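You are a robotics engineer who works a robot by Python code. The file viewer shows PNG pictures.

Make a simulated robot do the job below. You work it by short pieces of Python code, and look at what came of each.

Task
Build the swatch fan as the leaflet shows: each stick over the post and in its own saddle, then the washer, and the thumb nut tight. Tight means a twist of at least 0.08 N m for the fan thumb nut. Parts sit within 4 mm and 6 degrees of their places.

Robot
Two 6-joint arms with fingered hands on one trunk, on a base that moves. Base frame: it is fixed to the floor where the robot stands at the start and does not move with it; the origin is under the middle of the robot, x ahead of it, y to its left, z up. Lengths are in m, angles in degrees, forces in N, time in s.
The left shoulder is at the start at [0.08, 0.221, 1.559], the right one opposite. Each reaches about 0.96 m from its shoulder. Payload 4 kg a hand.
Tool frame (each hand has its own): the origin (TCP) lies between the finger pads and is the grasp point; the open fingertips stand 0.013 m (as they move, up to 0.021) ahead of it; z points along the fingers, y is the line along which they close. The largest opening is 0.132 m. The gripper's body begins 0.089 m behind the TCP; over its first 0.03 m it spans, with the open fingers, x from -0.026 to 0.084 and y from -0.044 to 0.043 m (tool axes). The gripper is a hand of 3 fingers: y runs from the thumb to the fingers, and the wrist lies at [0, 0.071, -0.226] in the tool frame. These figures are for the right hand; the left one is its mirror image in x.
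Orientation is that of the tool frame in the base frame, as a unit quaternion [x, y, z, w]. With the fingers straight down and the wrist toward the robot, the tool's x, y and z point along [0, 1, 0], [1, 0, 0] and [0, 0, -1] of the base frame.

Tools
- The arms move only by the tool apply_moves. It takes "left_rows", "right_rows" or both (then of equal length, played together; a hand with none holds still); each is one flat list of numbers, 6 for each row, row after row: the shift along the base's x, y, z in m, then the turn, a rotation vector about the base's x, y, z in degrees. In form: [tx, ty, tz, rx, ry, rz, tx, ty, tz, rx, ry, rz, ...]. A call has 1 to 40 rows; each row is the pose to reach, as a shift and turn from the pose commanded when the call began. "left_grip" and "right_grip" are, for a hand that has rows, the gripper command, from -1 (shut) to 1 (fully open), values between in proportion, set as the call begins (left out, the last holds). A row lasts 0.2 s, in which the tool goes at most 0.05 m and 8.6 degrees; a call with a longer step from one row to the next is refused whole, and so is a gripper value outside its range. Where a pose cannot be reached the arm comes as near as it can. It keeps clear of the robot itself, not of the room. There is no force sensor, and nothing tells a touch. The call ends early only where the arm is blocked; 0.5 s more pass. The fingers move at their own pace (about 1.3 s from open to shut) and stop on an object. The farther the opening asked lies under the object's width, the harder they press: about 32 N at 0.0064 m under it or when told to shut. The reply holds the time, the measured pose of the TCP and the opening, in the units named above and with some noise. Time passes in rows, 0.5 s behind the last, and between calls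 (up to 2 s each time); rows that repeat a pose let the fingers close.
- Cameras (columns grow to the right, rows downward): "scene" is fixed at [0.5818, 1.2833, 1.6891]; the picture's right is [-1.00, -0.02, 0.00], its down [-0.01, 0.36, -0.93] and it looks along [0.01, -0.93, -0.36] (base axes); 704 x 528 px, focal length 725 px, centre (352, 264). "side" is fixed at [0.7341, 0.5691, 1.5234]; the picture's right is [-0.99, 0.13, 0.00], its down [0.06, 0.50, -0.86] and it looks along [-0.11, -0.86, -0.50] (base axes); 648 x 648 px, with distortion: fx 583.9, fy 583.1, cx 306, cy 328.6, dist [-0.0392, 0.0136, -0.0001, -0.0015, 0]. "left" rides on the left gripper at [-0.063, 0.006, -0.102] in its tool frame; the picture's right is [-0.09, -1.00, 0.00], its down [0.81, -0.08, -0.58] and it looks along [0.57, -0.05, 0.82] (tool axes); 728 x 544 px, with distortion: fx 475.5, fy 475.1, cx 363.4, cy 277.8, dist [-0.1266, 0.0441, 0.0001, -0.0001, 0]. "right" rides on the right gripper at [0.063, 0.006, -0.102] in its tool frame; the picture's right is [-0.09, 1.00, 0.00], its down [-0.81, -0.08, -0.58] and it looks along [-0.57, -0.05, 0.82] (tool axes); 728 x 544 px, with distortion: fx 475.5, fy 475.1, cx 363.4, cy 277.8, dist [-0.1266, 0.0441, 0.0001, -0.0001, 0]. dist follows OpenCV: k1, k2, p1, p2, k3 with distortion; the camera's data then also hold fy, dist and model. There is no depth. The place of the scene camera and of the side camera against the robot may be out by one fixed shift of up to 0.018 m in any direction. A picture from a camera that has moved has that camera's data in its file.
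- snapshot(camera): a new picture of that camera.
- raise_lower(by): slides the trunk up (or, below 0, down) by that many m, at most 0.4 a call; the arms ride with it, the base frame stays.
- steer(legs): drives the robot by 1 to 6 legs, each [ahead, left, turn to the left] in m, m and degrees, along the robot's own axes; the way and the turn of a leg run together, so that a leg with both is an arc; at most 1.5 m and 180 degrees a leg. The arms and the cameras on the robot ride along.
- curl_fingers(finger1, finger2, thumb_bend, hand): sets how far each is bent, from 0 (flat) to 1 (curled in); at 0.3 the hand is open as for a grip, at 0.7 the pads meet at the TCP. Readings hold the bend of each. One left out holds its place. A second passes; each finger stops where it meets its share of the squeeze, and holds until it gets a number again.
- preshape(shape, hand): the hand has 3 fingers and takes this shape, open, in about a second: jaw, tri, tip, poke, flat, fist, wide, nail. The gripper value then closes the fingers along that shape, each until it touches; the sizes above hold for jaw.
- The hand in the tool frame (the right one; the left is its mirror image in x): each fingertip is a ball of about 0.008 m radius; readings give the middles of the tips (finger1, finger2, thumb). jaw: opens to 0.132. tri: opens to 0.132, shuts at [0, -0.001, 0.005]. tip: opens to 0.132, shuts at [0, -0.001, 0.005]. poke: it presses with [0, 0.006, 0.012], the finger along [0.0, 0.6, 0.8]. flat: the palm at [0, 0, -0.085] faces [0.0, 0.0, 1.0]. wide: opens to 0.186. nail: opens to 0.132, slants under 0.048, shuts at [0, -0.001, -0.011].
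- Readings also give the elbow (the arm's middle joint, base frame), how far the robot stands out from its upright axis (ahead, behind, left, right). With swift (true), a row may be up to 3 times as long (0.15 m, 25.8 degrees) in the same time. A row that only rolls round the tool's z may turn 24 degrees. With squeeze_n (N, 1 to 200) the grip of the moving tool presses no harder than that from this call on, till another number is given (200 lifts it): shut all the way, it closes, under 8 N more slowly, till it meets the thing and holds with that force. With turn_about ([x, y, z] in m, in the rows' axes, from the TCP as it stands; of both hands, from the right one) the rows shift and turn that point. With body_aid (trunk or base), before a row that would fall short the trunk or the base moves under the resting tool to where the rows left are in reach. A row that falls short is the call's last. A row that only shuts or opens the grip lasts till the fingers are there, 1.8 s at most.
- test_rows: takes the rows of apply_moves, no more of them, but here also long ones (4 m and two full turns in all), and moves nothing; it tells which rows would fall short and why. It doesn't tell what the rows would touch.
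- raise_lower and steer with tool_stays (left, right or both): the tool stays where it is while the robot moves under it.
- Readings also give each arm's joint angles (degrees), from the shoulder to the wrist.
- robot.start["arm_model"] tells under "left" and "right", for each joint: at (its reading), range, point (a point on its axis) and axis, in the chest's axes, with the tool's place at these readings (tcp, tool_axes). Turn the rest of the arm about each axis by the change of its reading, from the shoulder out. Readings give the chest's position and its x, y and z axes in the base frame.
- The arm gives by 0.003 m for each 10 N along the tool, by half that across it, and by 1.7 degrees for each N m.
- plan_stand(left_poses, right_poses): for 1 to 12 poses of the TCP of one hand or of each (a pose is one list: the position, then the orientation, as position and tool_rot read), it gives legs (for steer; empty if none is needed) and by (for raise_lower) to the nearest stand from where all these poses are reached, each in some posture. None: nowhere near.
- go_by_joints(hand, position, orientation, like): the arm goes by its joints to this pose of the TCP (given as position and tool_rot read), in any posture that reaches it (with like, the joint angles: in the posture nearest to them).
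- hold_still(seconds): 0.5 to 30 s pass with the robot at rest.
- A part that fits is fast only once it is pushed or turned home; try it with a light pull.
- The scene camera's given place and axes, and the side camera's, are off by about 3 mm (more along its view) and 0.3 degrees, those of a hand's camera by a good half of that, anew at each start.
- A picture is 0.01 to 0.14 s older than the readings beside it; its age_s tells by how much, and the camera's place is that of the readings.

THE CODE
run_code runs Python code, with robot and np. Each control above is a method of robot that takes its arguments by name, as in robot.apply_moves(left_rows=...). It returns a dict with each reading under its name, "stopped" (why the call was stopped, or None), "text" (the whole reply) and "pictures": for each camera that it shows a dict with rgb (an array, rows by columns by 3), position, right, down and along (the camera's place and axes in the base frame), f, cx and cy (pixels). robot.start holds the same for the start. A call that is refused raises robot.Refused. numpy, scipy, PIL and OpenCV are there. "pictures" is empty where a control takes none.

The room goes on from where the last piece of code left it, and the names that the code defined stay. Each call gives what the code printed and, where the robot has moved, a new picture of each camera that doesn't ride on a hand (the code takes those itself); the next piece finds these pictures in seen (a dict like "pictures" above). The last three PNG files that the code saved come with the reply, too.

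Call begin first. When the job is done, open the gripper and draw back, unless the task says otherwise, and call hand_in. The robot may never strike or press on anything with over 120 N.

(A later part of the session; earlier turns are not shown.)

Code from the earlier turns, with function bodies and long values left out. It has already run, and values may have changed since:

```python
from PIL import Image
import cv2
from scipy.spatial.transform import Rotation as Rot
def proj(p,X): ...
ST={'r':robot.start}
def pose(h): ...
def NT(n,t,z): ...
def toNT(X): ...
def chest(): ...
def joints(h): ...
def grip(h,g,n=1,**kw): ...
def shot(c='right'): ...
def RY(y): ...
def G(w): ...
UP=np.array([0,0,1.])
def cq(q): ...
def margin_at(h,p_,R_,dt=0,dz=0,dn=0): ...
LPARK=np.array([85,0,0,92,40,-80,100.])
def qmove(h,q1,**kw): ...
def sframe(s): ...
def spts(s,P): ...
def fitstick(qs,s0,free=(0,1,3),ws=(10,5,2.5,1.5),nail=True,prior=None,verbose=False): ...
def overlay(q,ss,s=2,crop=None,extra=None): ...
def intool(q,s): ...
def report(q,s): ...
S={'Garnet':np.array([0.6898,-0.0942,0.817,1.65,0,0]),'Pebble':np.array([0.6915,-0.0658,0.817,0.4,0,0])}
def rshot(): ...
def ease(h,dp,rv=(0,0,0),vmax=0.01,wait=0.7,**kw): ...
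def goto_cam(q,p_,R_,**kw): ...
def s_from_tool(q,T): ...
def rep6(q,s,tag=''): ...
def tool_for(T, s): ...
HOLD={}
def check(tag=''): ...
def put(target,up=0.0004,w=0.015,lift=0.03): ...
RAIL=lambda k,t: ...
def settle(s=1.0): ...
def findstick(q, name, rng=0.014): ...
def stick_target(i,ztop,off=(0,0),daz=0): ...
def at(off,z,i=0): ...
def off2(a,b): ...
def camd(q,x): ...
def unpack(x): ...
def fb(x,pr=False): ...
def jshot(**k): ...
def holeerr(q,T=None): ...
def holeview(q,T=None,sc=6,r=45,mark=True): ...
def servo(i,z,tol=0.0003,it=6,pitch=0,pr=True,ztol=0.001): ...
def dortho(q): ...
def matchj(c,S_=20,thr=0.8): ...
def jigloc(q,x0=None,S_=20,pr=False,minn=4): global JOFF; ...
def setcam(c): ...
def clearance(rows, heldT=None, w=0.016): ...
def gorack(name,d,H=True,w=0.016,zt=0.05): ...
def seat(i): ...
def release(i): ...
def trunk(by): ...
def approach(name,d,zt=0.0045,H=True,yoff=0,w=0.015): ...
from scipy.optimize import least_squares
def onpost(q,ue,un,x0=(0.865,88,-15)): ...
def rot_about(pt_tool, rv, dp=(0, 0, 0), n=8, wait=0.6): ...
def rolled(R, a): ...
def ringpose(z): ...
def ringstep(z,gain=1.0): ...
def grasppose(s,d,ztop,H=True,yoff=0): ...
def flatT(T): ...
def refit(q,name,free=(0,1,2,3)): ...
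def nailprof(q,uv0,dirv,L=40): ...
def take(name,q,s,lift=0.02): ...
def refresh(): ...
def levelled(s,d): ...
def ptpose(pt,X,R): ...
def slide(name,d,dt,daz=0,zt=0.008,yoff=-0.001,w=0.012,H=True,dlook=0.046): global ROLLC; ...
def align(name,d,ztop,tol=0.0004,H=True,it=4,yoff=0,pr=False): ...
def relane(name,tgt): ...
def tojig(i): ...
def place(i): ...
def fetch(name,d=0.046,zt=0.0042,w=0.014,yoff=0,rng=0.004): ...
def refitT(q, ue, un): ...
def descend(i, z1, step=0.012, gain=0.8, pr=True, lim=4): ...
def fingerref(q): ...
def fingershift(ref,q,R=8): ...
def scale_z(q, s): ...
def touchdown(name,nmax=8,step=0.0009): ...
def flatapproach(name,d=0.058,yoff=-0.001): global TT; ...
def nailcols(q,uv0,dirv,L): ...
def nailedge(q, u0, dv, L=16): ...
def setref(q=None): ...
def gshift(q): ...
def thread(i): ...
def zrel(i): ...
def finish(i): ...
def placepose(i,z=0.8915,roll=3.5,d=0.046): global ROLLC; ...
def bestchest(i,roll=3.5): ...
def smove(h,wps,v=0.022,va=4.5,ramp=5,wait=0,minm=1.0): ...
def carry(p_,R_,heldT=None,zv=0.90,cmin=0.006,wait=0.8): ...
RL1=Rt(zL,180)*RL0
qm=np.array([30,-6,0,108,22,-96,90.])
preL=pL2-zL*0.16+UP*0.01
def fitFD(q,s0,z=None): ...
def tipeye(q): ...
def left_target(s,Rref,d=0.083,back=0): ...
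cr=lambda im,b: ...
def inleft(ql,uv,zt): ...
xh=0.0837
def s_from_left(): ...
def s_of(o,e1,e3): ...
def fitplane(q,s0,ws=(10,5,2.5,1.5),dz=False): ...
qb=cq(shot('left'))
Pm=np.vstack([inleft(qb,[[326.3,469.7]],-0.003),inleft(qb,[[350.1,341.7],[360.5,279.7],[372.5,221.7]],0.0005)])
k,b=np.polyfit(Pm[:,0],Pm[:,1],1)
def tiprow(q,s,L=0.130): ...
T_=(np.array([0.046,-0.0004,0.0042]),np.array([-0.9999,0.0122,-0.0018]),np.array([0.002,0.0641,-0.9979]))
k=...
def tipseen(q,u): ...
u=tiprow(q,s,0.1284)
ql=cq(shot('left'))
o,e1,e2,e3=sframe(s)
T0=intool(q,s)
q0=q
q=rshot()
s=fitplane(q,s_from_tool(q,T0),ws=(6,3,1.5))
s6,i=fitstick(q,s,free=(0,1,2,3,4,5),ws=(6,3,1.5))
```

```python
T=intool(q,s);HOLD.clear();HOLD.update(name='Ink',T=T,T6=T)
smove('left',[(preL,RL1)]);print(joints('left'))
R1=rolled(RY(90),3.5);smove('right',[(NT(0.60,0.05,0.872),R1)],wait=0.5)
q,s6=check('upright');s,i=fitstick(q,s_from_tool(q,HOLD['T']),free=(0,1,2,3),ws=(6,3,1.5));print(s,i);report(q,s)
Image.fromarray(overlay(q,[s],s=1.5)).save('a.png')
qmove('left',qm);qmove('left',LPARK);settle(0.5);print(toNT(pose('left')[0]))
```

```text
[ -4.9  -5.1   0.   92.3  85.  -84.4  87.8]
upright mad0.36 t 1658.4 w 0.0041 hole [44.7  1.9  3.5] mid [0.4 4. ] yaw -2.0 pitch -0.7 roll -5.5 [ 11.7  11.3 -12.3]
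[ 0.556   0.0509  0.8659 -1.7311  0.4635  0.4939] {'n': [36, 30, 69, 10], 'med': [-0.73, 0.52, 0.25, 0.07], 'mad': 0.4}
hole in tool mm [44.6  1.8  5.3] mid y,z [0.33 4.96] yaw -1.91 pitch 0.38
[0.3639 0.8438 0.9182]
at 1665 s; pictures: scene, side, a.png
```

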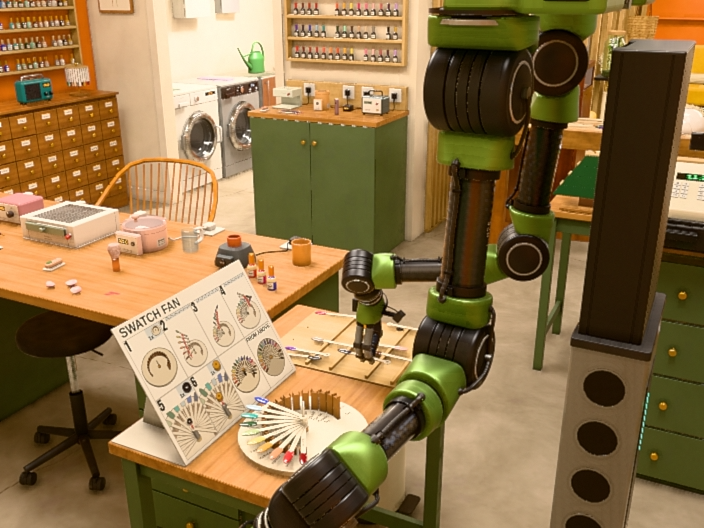

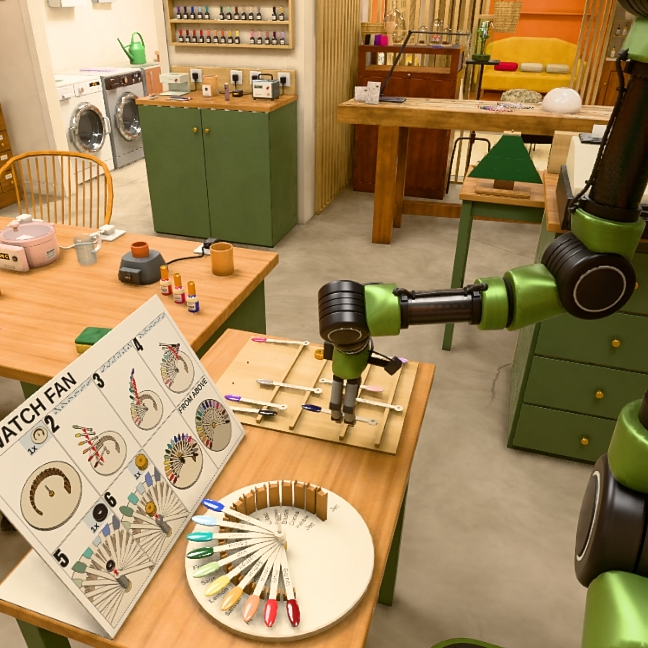

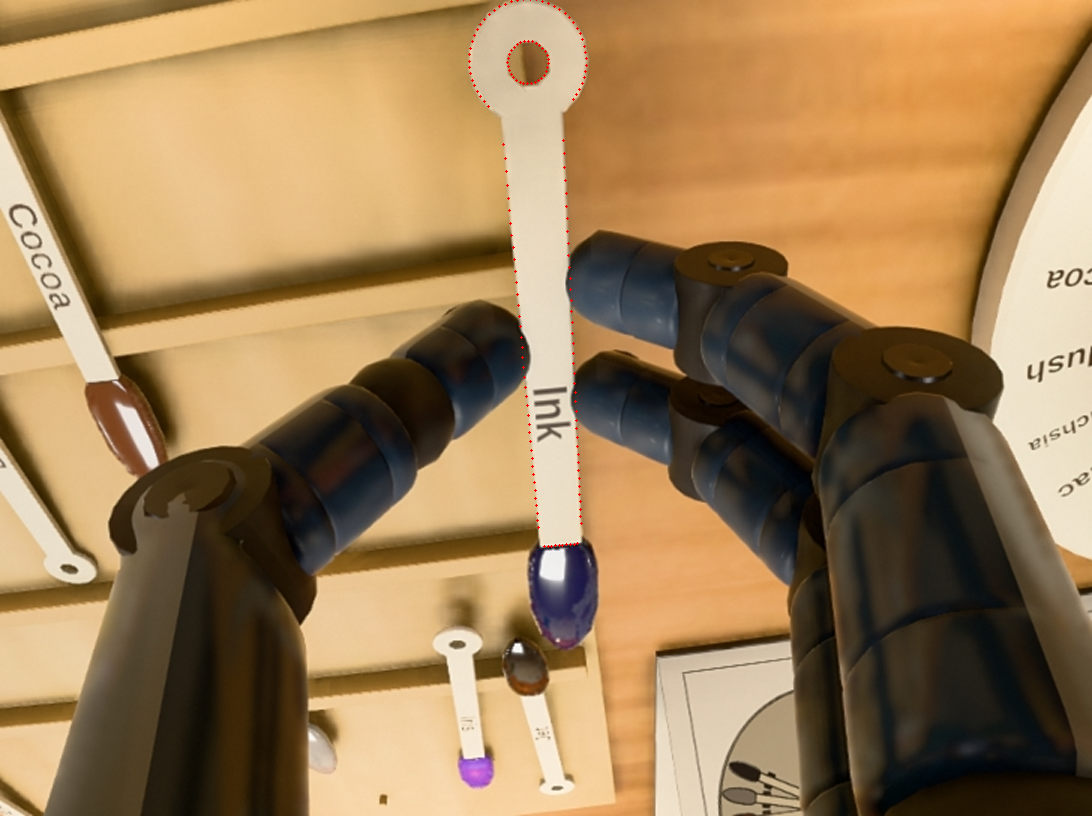

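```python
HOLD['T']=intool(q,s);HOLD['z']=0.8178
tgt=np.array([0.5285,0.004,0.8178,0,0,0]);p_,R_=tool_for(HOLD['T'],tgt)
smove('right',[(p_+UP*0.035,R_)],wait=0.5)
q=put(tgt,up=0.0008,w=0.013,lift=0.022)
q,s=approach('Ink',0.046,0.0042,w=0.014);q,s=take('Ink',q,s);Image.fromarray(overlay(q,[s],s=1.0)).save('c.png')
```

```text
over   mad0.21 t 1670.1 w 0.0041 hole [44.7  1.9  3.3] mid [0.4 3.9] yaw -2.0 pitch -0.8 roll -4.7 [ 11.7  11.3 -12.3]
put Ink [ 0.5273  0.0043  0.8182 -0.0157  0.      0.    ] {'n': [36, 32, 78, 10], 'med': [-0.63, 0.45, 0.1, 0.13], 'mad': 0.26}
hole in tool mm [45.7 -1.2 17.8] mid y,z [-1.25 17.43] yaw -0.07 pitch 0.48
aligned [ 0.5275  0.0044  0.8182 -0.0928  0.    ] hole in tool mm [45.5 -0.4  3.7] mid y,z [-0.18  3.96] yaw 0.23 pitch -0.36
closed mad0.22 t 1685.8 w 0.0043 hole [45.8  0.3  2. ] mid [-0.4  3.1] yaw -0.9 pitch -1.4 roll -3.2 [ 10.1  10.2 -12.6]
hole in tool mm [45.6  0.2  3.9] mid y,z [-0.46  4.09] yaw -0.86 pitch -0.3
now    mad0.22 t 1689.3 w 0.0043 hole [45.7  0.3  1.1] mid [-0.4  3.2] yaw -0.8 pitch -2.6 roll -2.1 [ 10.1  10.2 -12.6]
hole in tool mm [45.6  0.2  3. ] mid y,z [-0.44  4.15] yaw -0.75 pitch -1.5
at 1689 s; pictures: scene, side, c.png
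```

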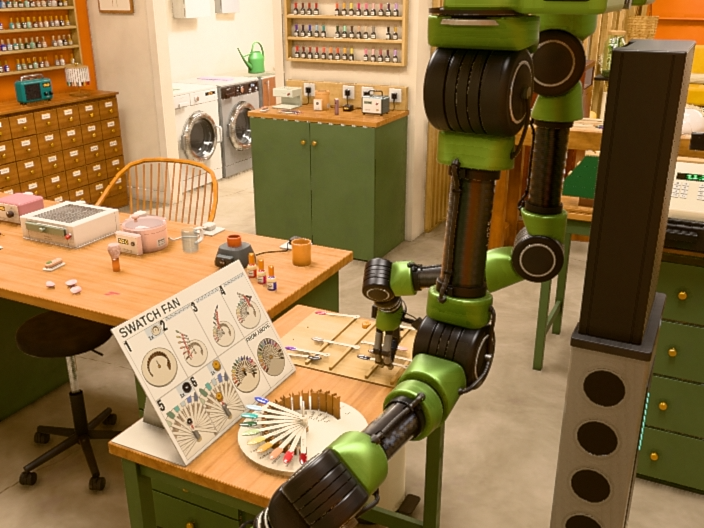

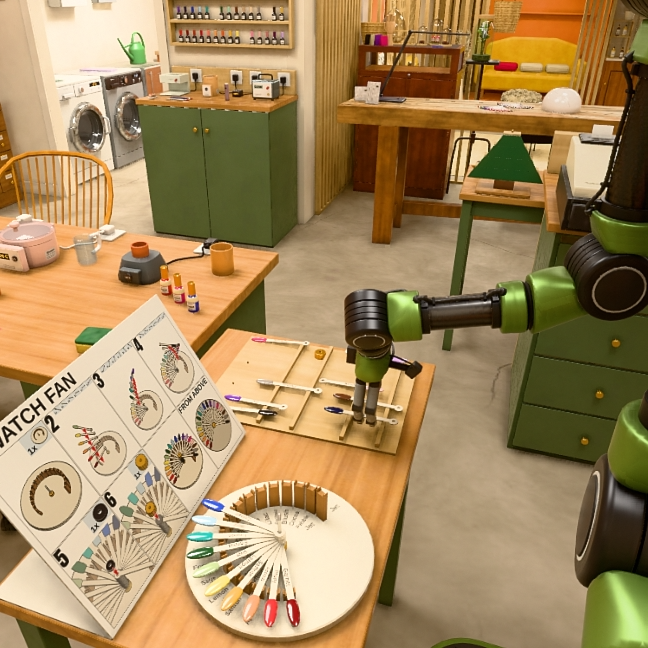

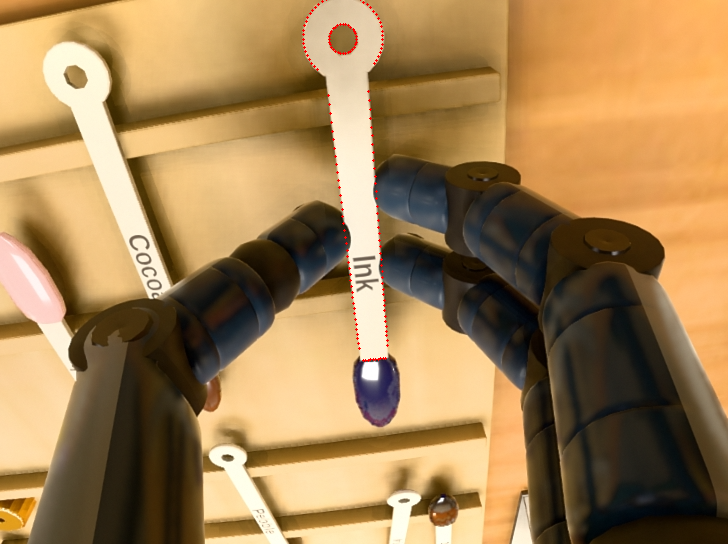

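```python
print(chest()[0][2]);q=place(10)
```

```text
1.5443
carry z 0.920 turn -19 tilt 10 clear (0.0097, 18) margin 5.6
grip shift [1.09 0.   1.  ]
   err mm [-3.09  2.63] z 0.9042 daz 0.2 pitch -0.1 n 13
   err mm [ 0.04 -0.78] z 0.8913 daz 0.2 pitch -0.2 n 13
   err mm [0.04 0.21] z 0.8915 daz 0.2 pitch -0.2 n 13
   z 0.8811 (0.1) err [0.05 0.58] daz 0.2 shift [ 1.1 -0.2  1. ] n 13
   z 0.8733 (1.1) err [-0.61  0.  ] daz 0.2 shift [ 1.  -0.2  1. ] n 12
   z 0.8629 (-0.4) err [-0.03 -0.38] daz 0.3 shift [ 1.1 -0.2  1. ] n 13
at 1713 s; pictures: scene, side, a.png, b.png
```

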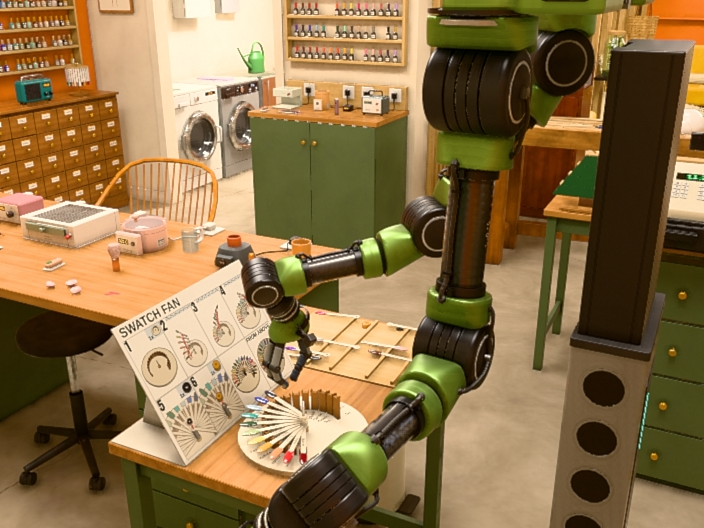

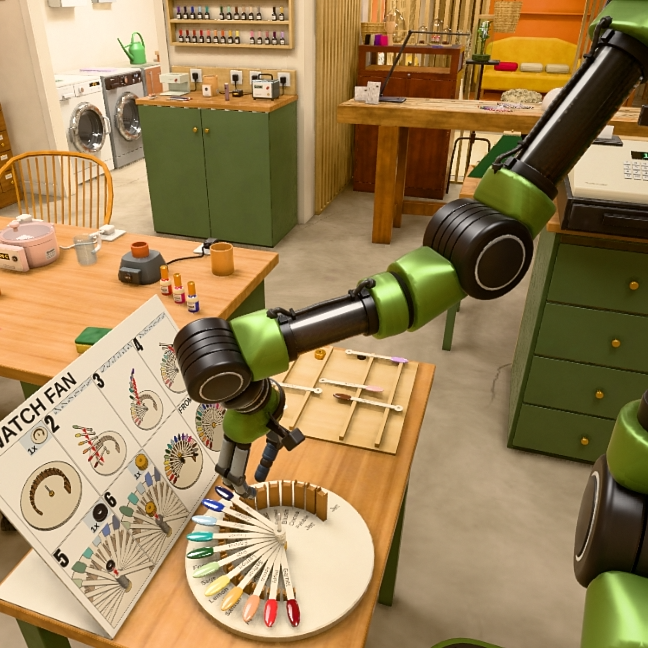

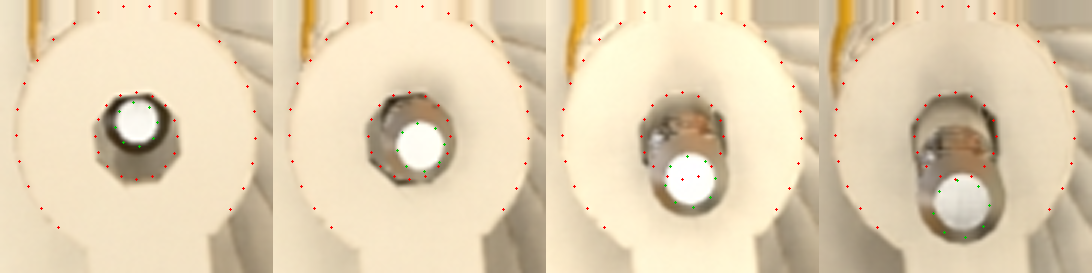

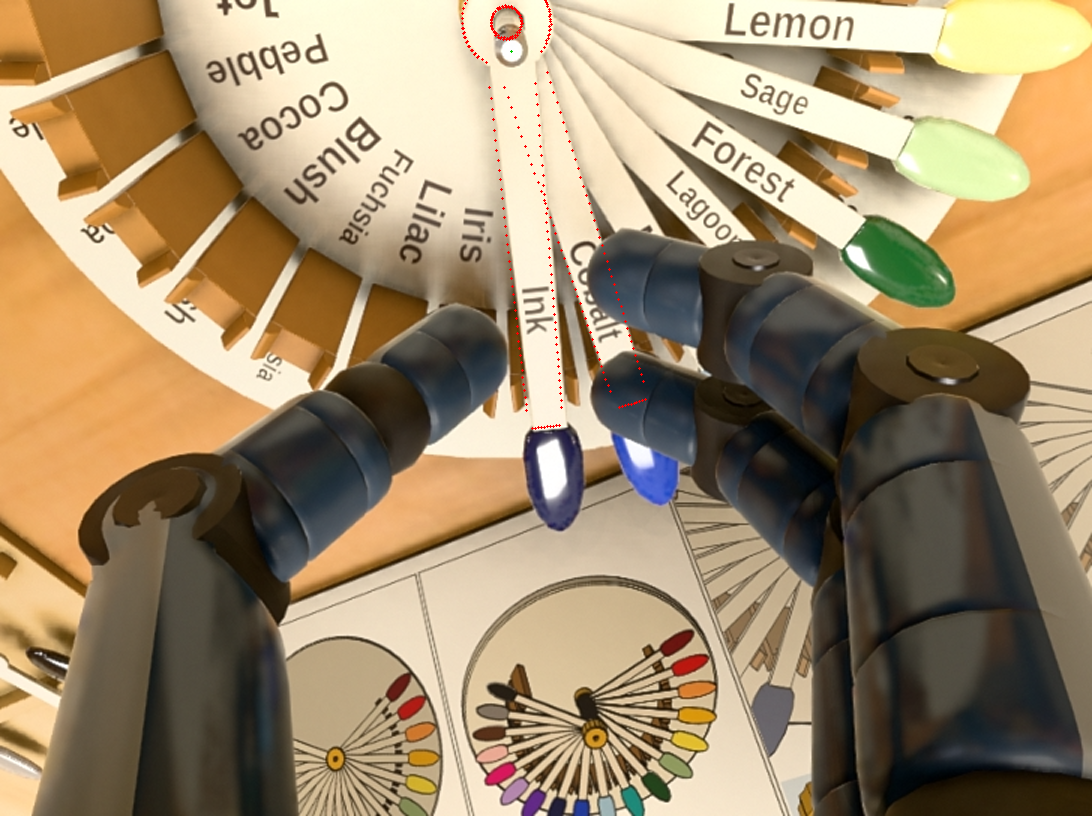

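```python
c0=chest()[0][2]
for nm,d,lev in(('Iris',0.063,0),('Iris',0.063,1),('Fuchsia',0.05,0),('Fuchsia',0.05,1),('Jet',0.066,0),('Jet',0.066,1),('Blush',0.05,0),('Lilac',0.075,0),('Pebble',0.046,0)):
    s=levelled(S[nm],d) if lev else S[nm]
    print(nm,lev,[[round(margin_at('right',*grasppose(s,d,zt),dz=cz-c0)[0]) for zt in(0.006,0.05)] for cz in(1.38,1.41,1.44,1.47,1.50,1.53,1.555)])
s=np.array([0.596,0.0,0.818,0,0,0]);print('lane',[[round(margin_at('right',*grasppose(s,0.063,zt),dz=cz-c0)[0]) for zt in(0.006,0.05)] for cz in(1.38,1.41,1.44,1.47,1.50,1.53,1.555)])
```

```text
Iris 0 [[16, 10], [20, 14], [25, 19], [21, 24], [-99, 24], [-99, -99], [-99, -99]]
Iris 1 [[18, 12], [22, 16], [27, 20], [32, 24], [24, 29], [-99, 30], [-99, 17]]
Fuchsia 0 [[31, 30], [20, 33], [-99, 24], [-99, -1], [-99, -99], [-99, -99], [-99, -99]]
Fuchsia 1 [[38, 31], [32, 36], [21, 36], [-99, 27], [-99, 10], [-99, -99], [-99, -99]]
Jet 0 [[17, 11], [22, 15], [27, 20], [20, 25], [-99, 23], [-99, -99], [-99, -99]]
Jet 1 [[19, 13], [23, 17], [28, 21], [33, 26], [20, 31], [-99, 27], [-99, 12]]
Blush 0 [[0, -5], [4, -1], [8, 3], [13, 7], [17, 11], [22, 16], [27, 20]]
Lilac 0 [[-9, -15], [-5, -11], [0, -7], [4, -2], [9, 2], [14, 7], [19, 11]]
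Pebble 0 [[18, 13], [22, 17], [27, 21], [31, 25], [36, 29], [41, 33], [31, 37]]
lane [[10, 4], [14, 8], [18, 12], [22, 16], [26, 20], [30, 24], [34, 28]]
at 1713 s; pictures: none, as the robot has not moved
```

```python
carry(NT(0.66,0.0,0.90),rolled(RY(90),3.5),wait=0)
trunk(1.45-chest()[0][2])
gorack('Iris',0.046,zt=0.045)
q=rshot();s,i=findstick(q,'Iris',0.004);print(s,i)
s5,i=fitstick(q,s,free=(0,1,2,3,4),ws=(3,1.5));print(s5,i)
sj,i=fitstick(q,S['Jet'],free=(0,1,3),ws=(8,4,2));print(sj,i)
Image.fromarray(overlay(q,[s,sj],s=1.5)).save('a.png')
```

```text
carry z 0.900 turn 20 tilt 8 clear (0.0088, 6) margin 3.9
chest [0.1779 0.2207 1.4527] [0.6592 0.0004 0.8997] [  -8.3    4.3    0.   100.2  -38.  -106.2  -91.9]
carry z 0.900 turn 0 tilt 0 clear (0.013, 8) margin 9.2
Traceback (most recent call last):
  File "code230", line 4, in <module>
    q=rshot();s,i=findstick(q,'Iris',0.004);print(s,i)
                  ~~~~~~~~~^^^^^^^^^^^^^^^^
  File "code72", line 11, in findstick
    S[name]=best[1];return refit(q,name)
                           ~~~~~^^^^^^^^
  File "code139", line 13, in refit
    big(q,'err.png');raise RuntimeError('refit bad %s %s'%(s,i))
                     ^^^^^^^^^^^^^^^^^^^^^^^^^^^^^^^^^^^^^^^^^^^
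RuntimeError: refit bad [ 0.7265  0.0104  0.8268 -5.5874 -6.4655  0.    ] {'n': [1, 2, 71, 0], 'med': [-1.36, -0.03, 0.01, None], 'mad': 0.11}
at 1720 s; pictures: scene, side, err.png
```

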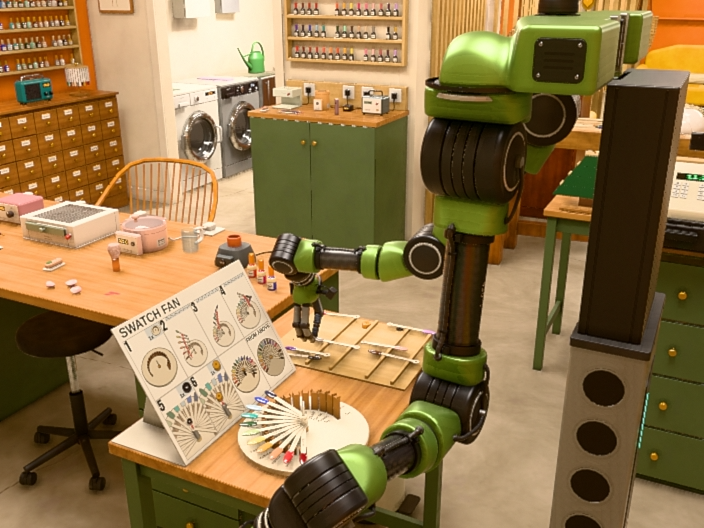

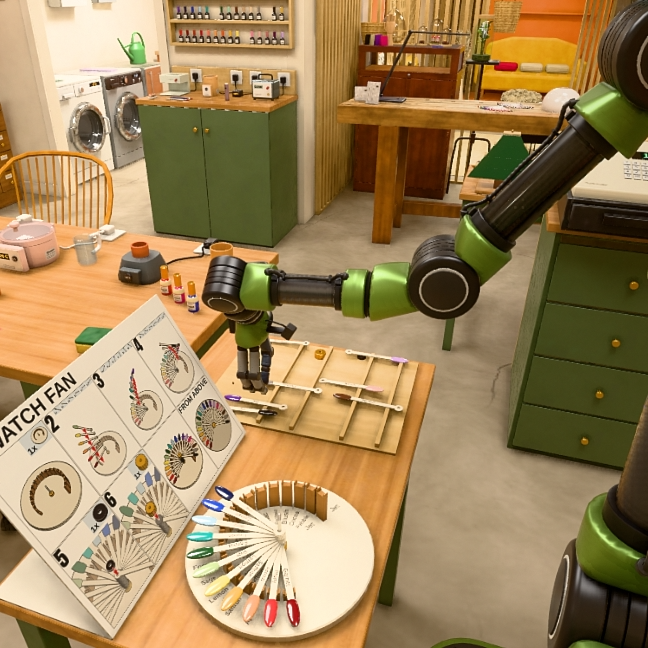

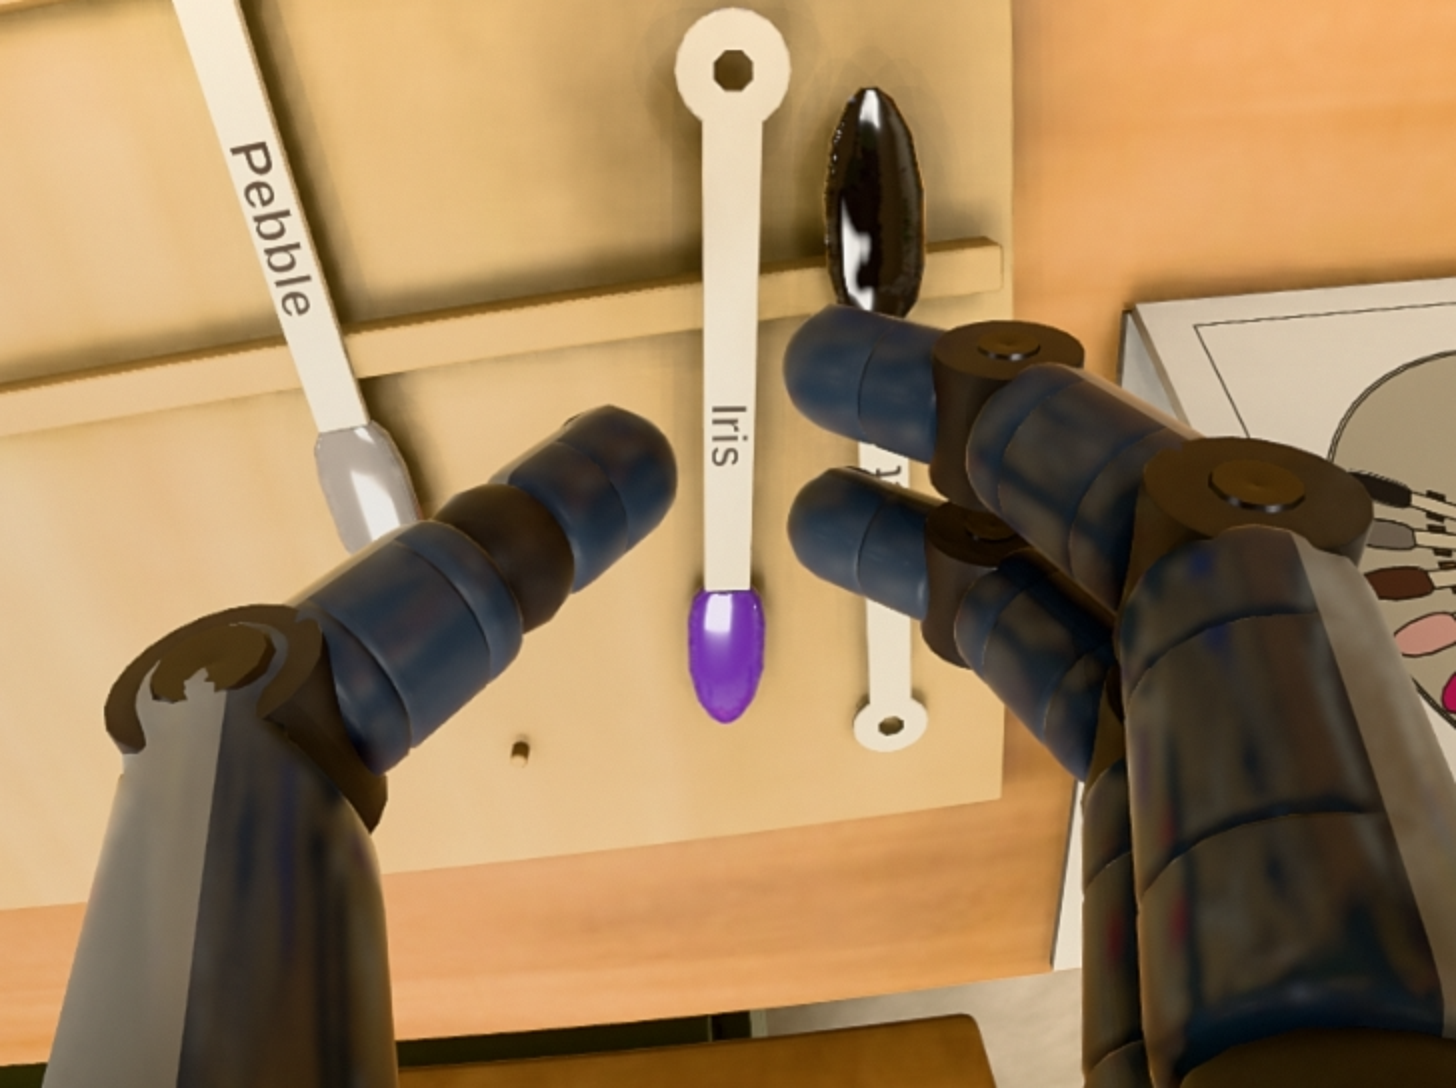

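```python
def frompix(q,ue,un,s0,L=0.0926,free=(0,1,2,3)):
    s=np.array(s0,float);free=list(free);sc=np.array([1e-3,1e-3,1e-3,1,1,1])[free]
    def f(x):
        t=s.copy();t[free]=x*sc;return (proj(q,spts(t,np.array([[0,0],[L,0]])))-[ue,un]).ravel()
    s[free]=least_squares(f,s[free]/sc).x*sc;return s
S['Iris']=frompix(q,(366.3,34.7),(363.5,294.8),[0.732,0.005,0.823,-5,-6.47,0]);print(S['Iris'])
s,i=refit(q,'Iris');print(s,i)
s5,i=fitstick(q,s,free=(0,1,2,3,4),ws=(3,1.5));print(s5,i)
sj=frompix(q,(445,362),(435,43.5),S['Jet'],L=0.128);print(sj)
sj,i=fitstick(q,sj,free=(0,1,3),ws=(4,2),nail=False);print(sj,i)
o,e1,e2,e3=sframe(s)
for d in(0.051,0.063,0.075):
    P_=o+e1*d;oj,j1,_,_=sframe(sj);dj=(P_-oj)@j1;Q_=oj+j1*dj;print(d,toNT(P_),'rail gap',round(toNT(P_)[0]-RAIL(4,0.005),4),'Jet d %.3f'%dj,toNT(Q_-P_))
# rail and board heights as the camera sees them
print('bottom at tip',toNT(o+e1*0.126-e3*0.0024),'at rail',toNT(o+e1*(RAIL(4,0.005)+0.003-s[0])-e3*0.0024))
Image.fromarray(overlay(q,[s,sj],s=1.5,extra=[NT(RAIL(4,t_),t_,0.8158) for t_ in np.arange(-0.06,0.05,0.005)])).save('a.png')
```

```text
[ 0.7374  0.0095  0.8248 -5.5903 -6.47    0.    ]
[ 0.7374  0.0095  0.8248 -5.663  -6.47    0.    ] {'n': [34, 32, 78, 10], 'med': [-0.36, 0.19, -0.05, 0.2], 'mad': 0.18}
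[ 0.7374  0.0093  0.8268 -5.5792 -7.5867  0.    ] {'n': [31, 32, 78, 10], 'med': [0.02, 0.05, 0.04, 0.02], 'mad': 0.12}
[  0.8689   0.0326   0.8117 181.5147   5.6201   0.    ]
[  0.8691   0.0326   0.8117 181.6401   5.6201   0.    ] {'n': [32, 32, 29, 0], 'med': [0.15, -0.12, -0.0, None], 'mad': 0.1}
0.051 [0.7878 0.0045 0.819 ] rail gap 0.0176 Jet d 0.082 [-0.0007  0.0258  0.0008]
0.063 [0.7997 0.0033 0.8177] rail gap 0.0295 Jet d 0.070 [-0.0007  0.0273  0.001 ]
0.075 [0.8116 0.0021 0.8163] rail gap 0.0414 Jet d 0.059 [-0.0007  0.0288  0.0011]
bottom at tip [ 0.8617 -0.0028  0.8082] at rail [0.7725 0.006  0.8184]
at 1720 s; pictures: a.png
```

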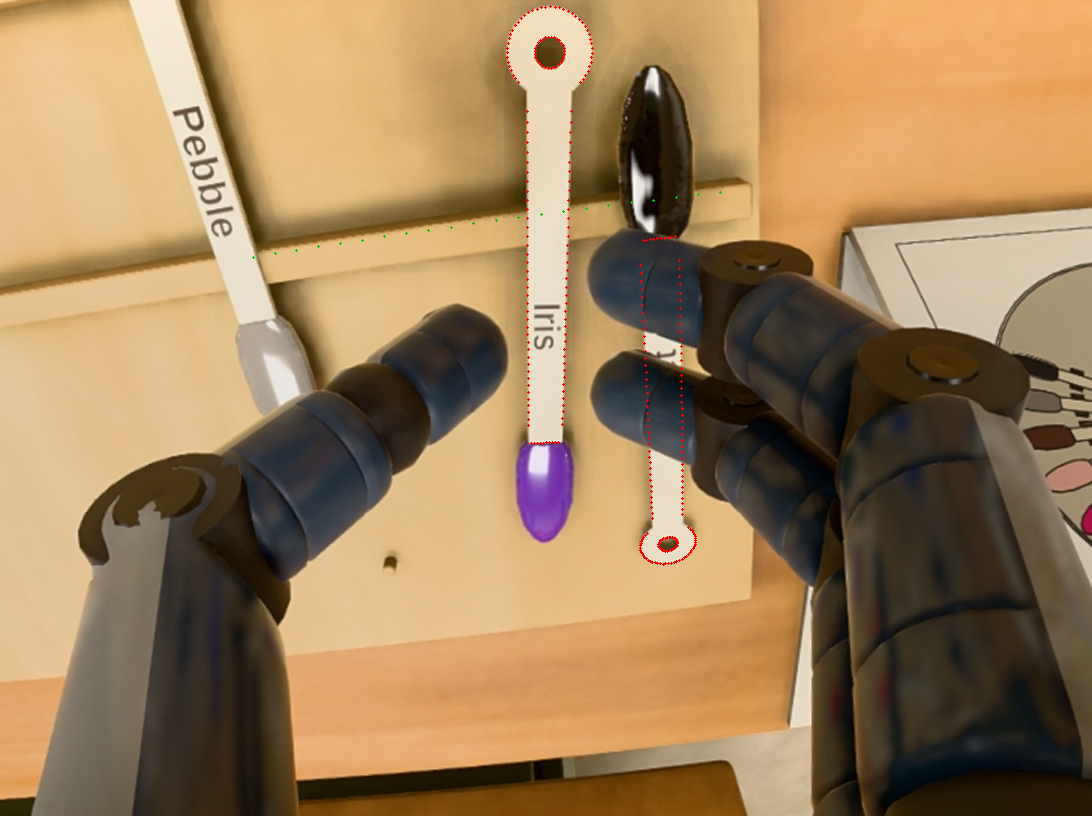

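```python
S['Iris'][4]=-6.3;S['Jet']=sj;S['Jet'][2]=0.8100
q0,q=slide('Iris',0.066,-0.012,daz=3,zt=0.0095,yoff=0.0007)
Image.fromarray(np.hstack([q0['rgb'],overlay(q,[S['Iris'],S['Jet']],s=1.0)])).save('a.png')
```

```text
hole in tool mm [46.6  0.1 18.9] mid y,z [ 0.13 18.89] yaw -0.0 pitch -0.05
hole in tool mm [65.6  0.7 10.4] mid y,z [ 0.74 10.29] yaw 0.01 pitch 0.12
wanted [ 0.7373 -0.0063  0.8218 -2.4442] got [ 0.7367 -0.0038  0.8227 -4.1047]
at 1737 s; pictures: scene, side, a.png
```

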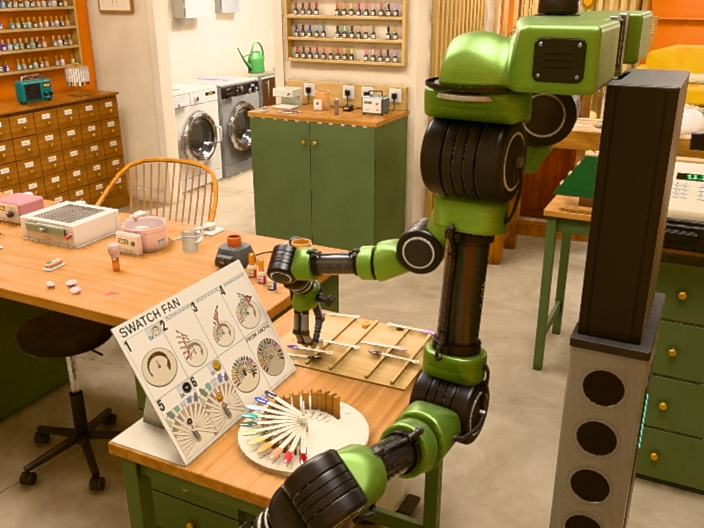

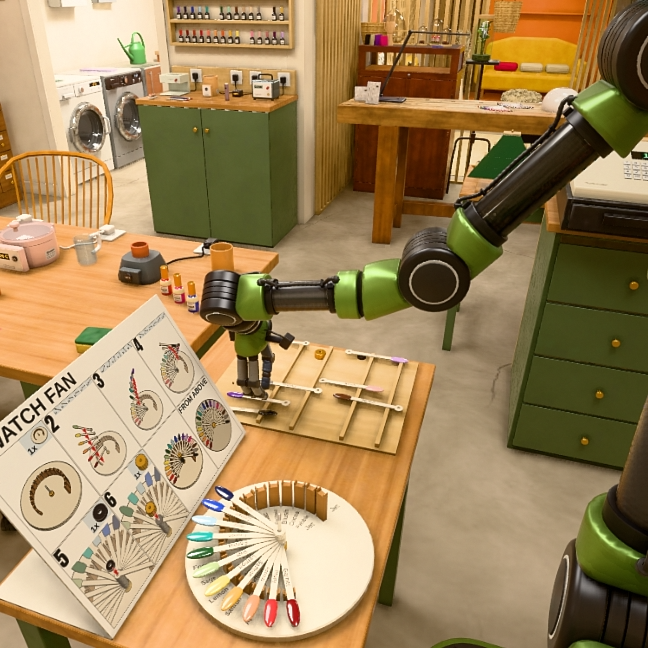

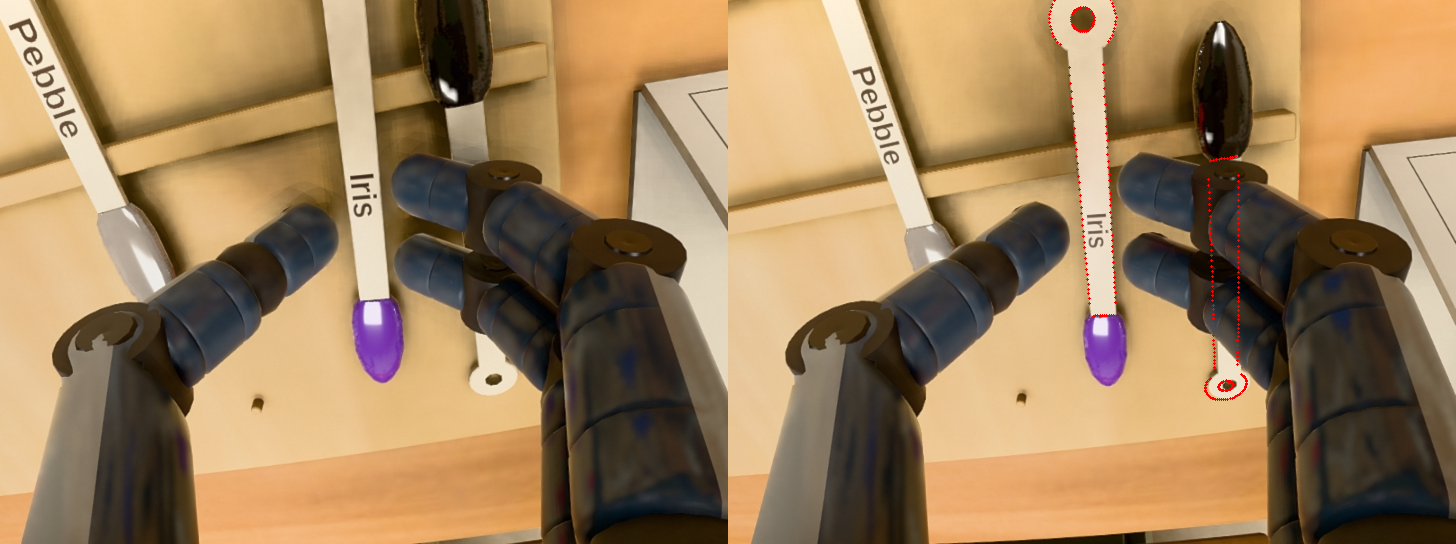

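```python
def shallow(name,d,zt,w=0.013,dlook=0.046,H=True,lev=1.0):
    def gp(s,d_,z_):
        t=levelled(s,d_)
        if lev<1:
            t=s.copy();t[4]=s[4]*(1-lev);o,e1,_,_=sframe(s);t[:3]=toNT(o+e1*d_-sframe(t)[1]*d_)
        return grasppose(t,d_,z_,H)
    if abs(ST['r']['right_gripper_width']-w)>0.003: grip('right',G(w),n=2)
    q=rshot();goto_cam(q,*gp(S[name],dlook,0.021));q=rshot();s,i=refit(q,name);print(s,i)
    goto_cam(q,*gp(s,d,0.019),wait=0.4);q=rshot();s1,i=fitstick(q,s,free=(0,1,3),ws=(8,4,2))
    goto_cam(q,*gp(s1,d,zt+0.002));q=rshot();s1,i=fitstick(q,s1,free=(0,1,3),ws=(8,4,2));report(q,s1);ref=fingerref(q)
    goto_cam(q,*gp(s1,d,zt));q=rshot();s1,i=fitstick(q,s1,free=(0,1,3),ws=(8,4,2));report(q,s1);print(s1,i,'finger shift',fingershift(ref,q).round(2).tolist())
    return q,s1
q,s=shallow('Iris',0.0595,0.0064);Image.fromarray(overlay(q,[s],s=1.5)).save('a.png')
```

```text
[ 0.7374 -0.0034  0.8221 -4.0851 -6.3     0.    ] {'n': [26, 32, 78, 10], 'med': [-0.41, 0.37, -0.01, 0.16], 'mad': 0.17}
hole in tool mm [58.4  0.1  3. ] mid y,z [-0.35  9.29] yaw -0.47 pitch -6.16
hole in tool mm [59.4 -0.6 -0.1] mid y,z [-1.05  6.59] yaw -0.44 pitch -6.46
[ 0.7372 -0.0043  0.8221 -4.1115 -6.3     0.    ] {'n': [0, 0, 78, 10], 'med': [None, None, -0.12, -0.01], 'mad': 0.15} finger shift [[0.17, -0.07], [0.03, 0.19], [-1.55, 1.1]]
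at 1744 s; pictures: scene, side, a.png
```

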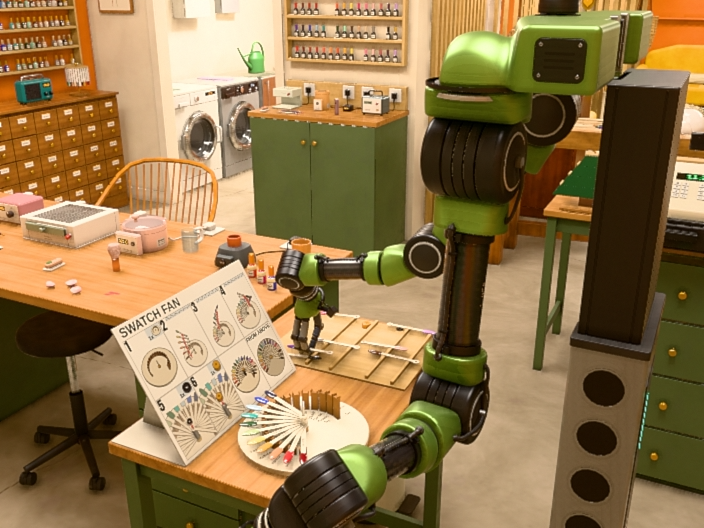

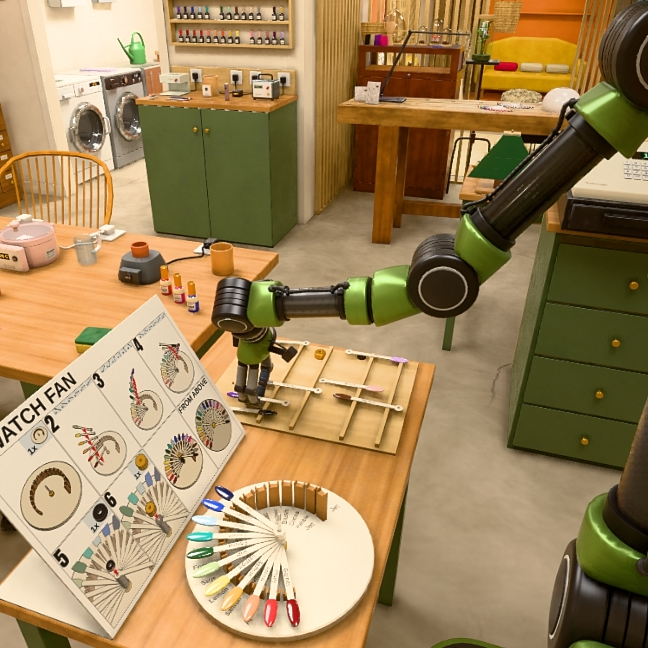

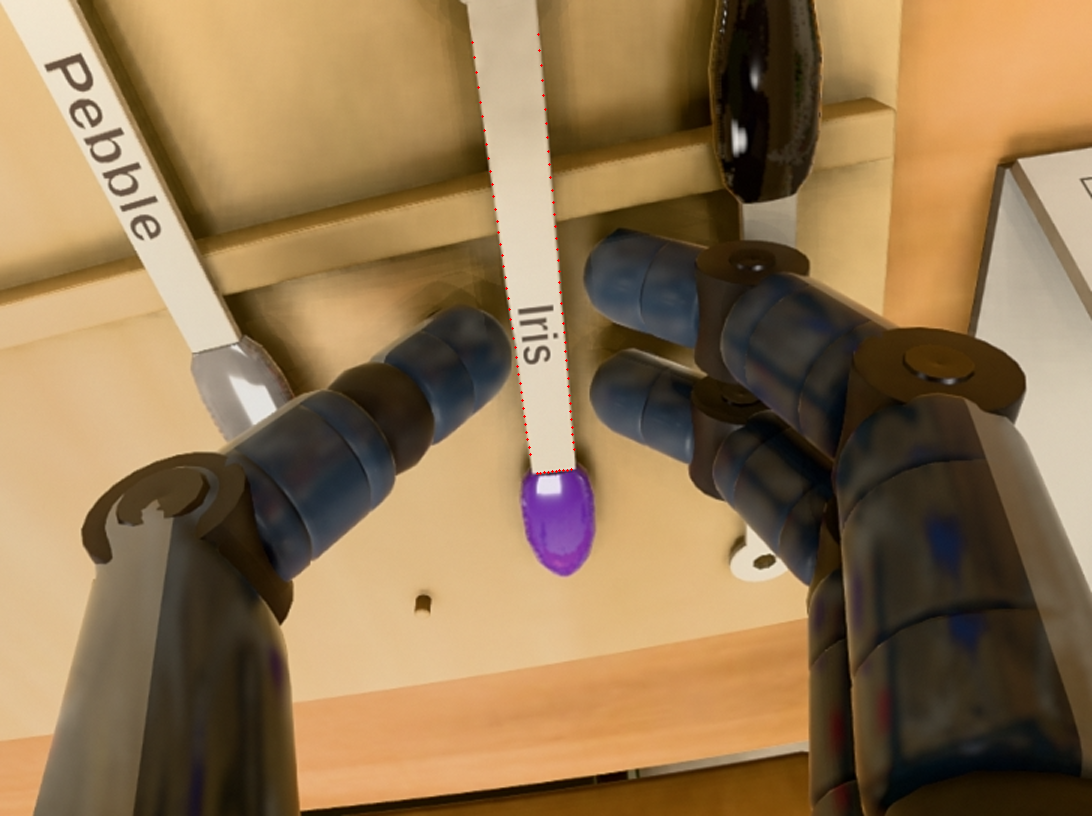

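```python
ref=fingerref(q)
ease('right',UP*0.0006+q['TR']@[0,-0.0007,0]);q=rshot();print(fingershift(ref,q).round(2).tolist())
s,i=fitstick(q,s,free=(0,1,3),ws=(6,3,1.5));report(q,s)
def closelift(name,q,s,lift=0.012):
    T0=intool(q,s);HOLD.clear()
    grip('right',-1,squeeze_n=2);settle(1.0)
    q=rshot();s,i=fitstick(q,s_from_tool(q,T0),free=(0,1,3),ws=(10,5,2.5));report(q,s);print(i,ST['r']['right_gripper_width'])
    HOLD.update(name=name,T=intool(q,s),T6=intool(q,s),z=0.8178);q0=q
    ease('right',(0,0,0.003),wait=0.3);q1=rshot()
    ease('right',(0,0,lift-0.003));q=rshot();s=s_from_tool(q,HOLD['T'])
    Image.fromarray(np.hstack([overlay(x,[s_from_tool(x,HOLD['T'])],s=1.5,crop=(230,0,520,460)) for x in(q0,q1,q)])).save('a.png');return q,s
q,s=closelift('Iris',q,s)
```

```text
[[1.0, 0.05], [-0.03, 0.02], [-2.45, 0.05]]
hole in tool mm [60.1  0.4 -1.2] mid y,z [-0.09  5.55] yaw -0.46 pitch -6.4
hole in tool mm [60.1 -0.5 -1.2] mid y,z [-0.29  5.54] yaw 0.21 pitch -6.44
{'n': [0, 0, 70, 10], 'med': [None, None, 0.03, -0.02], 'mad': 0.14} 0.0074
at 1751 s; pictures: scene, side, a.png
```

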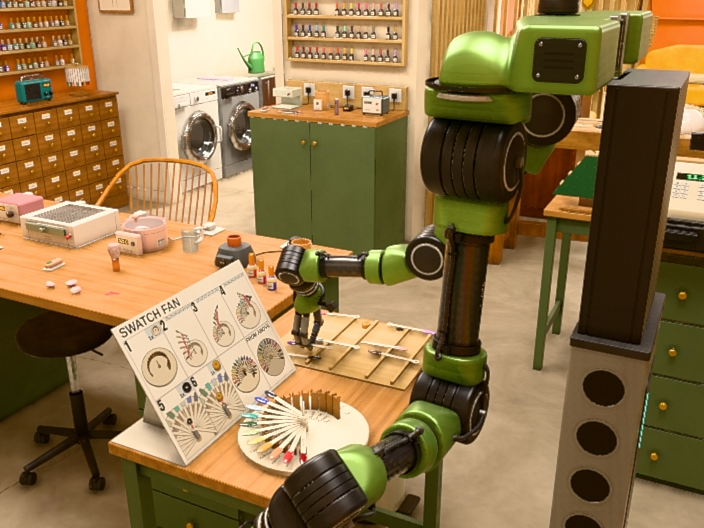

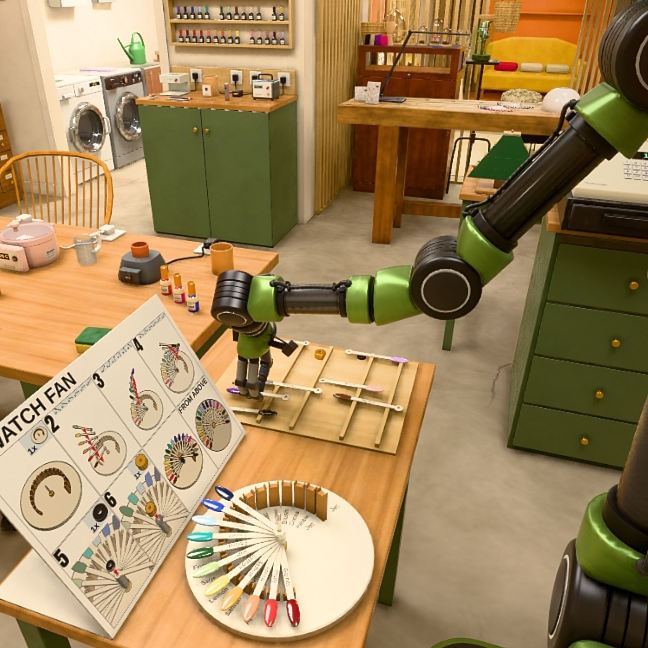

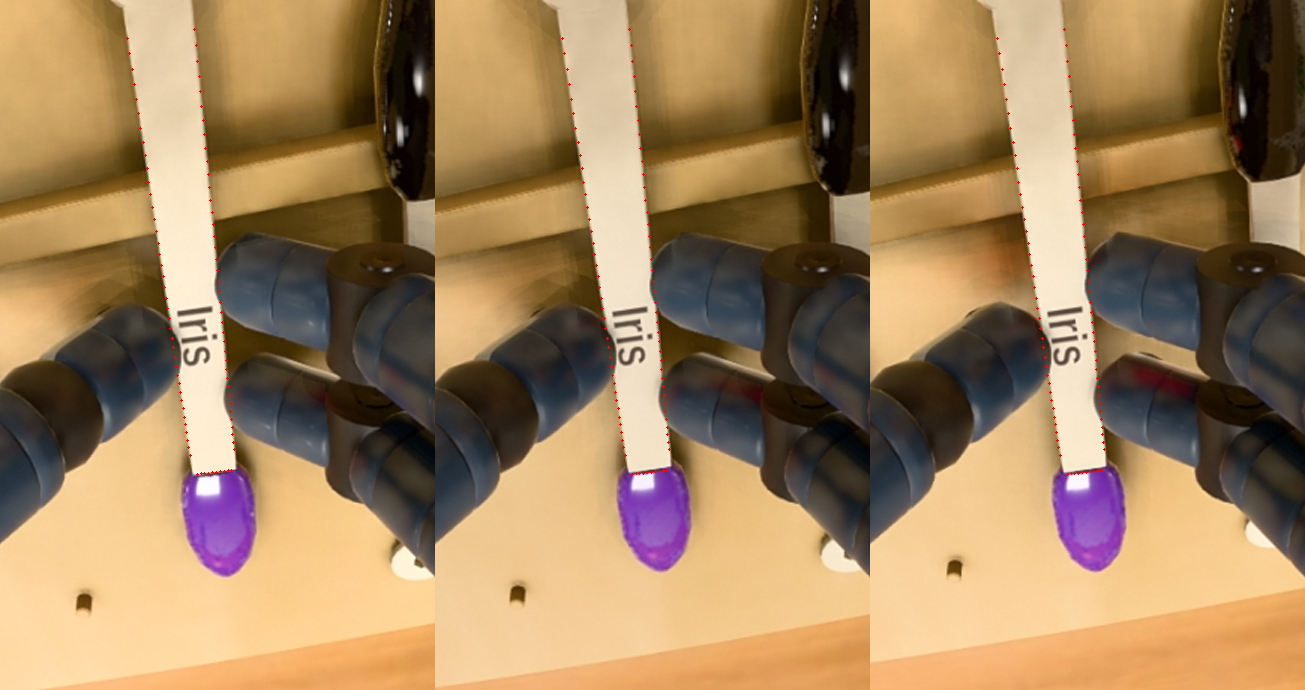

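```python
def droop(T,a):
    k=T[0][0]/-T[1][0];m=T[0]+T[1]*k;R=Rot.from_euler('y',a*np.sign(-T[1][0]),degrees=True)
    return (m+R.apply(T[0]-m),R.apply(T[1]),R.apply(T[2]))
def lay(name,tgt,up=0.001,w=0.013,lift=0.022,zt=0.024):
    tgt=np.array(tgt,float);p_,R_=tool_for(HOLD['T'],tgt);p0,R0=pose('right')
    z=max(p0[2],p_[2]+zt);smove('right',[(np.r_[p0[:2],z],R0)],v=0.008) if z>p0[2]+0.001 else None
    smove('right',[(np.r_[p_[:2],z],R_)],v=0.016,va=3.5,wait=0.5);qa=rshot()
    goto_cam(qa,p_+UP*(up+0.005),R_);qb=rshot();return qa,qb,p_,R_
print(HOLD['T'][1],droop(HOLD['T'],1.2)[1])
HOLD['T']=droop(HOLD['T'],1.2);tgt=np.array([0.597,0.0,0.8178,0,0,0])
qa,qb,p_,R_=lay('Iris',tgt)
Image.fromarray(np.hstack([overlay(x,[s_from_tool(x,HOLD['T'])],s=1.0) for x in(qa,qb)])).save('a.png')
```

```text
[-0.9937  0.0036  0.1121] [-0.9911  0.0036  0.1329]
at 1758 s; pictures: scene, side, a.png
```

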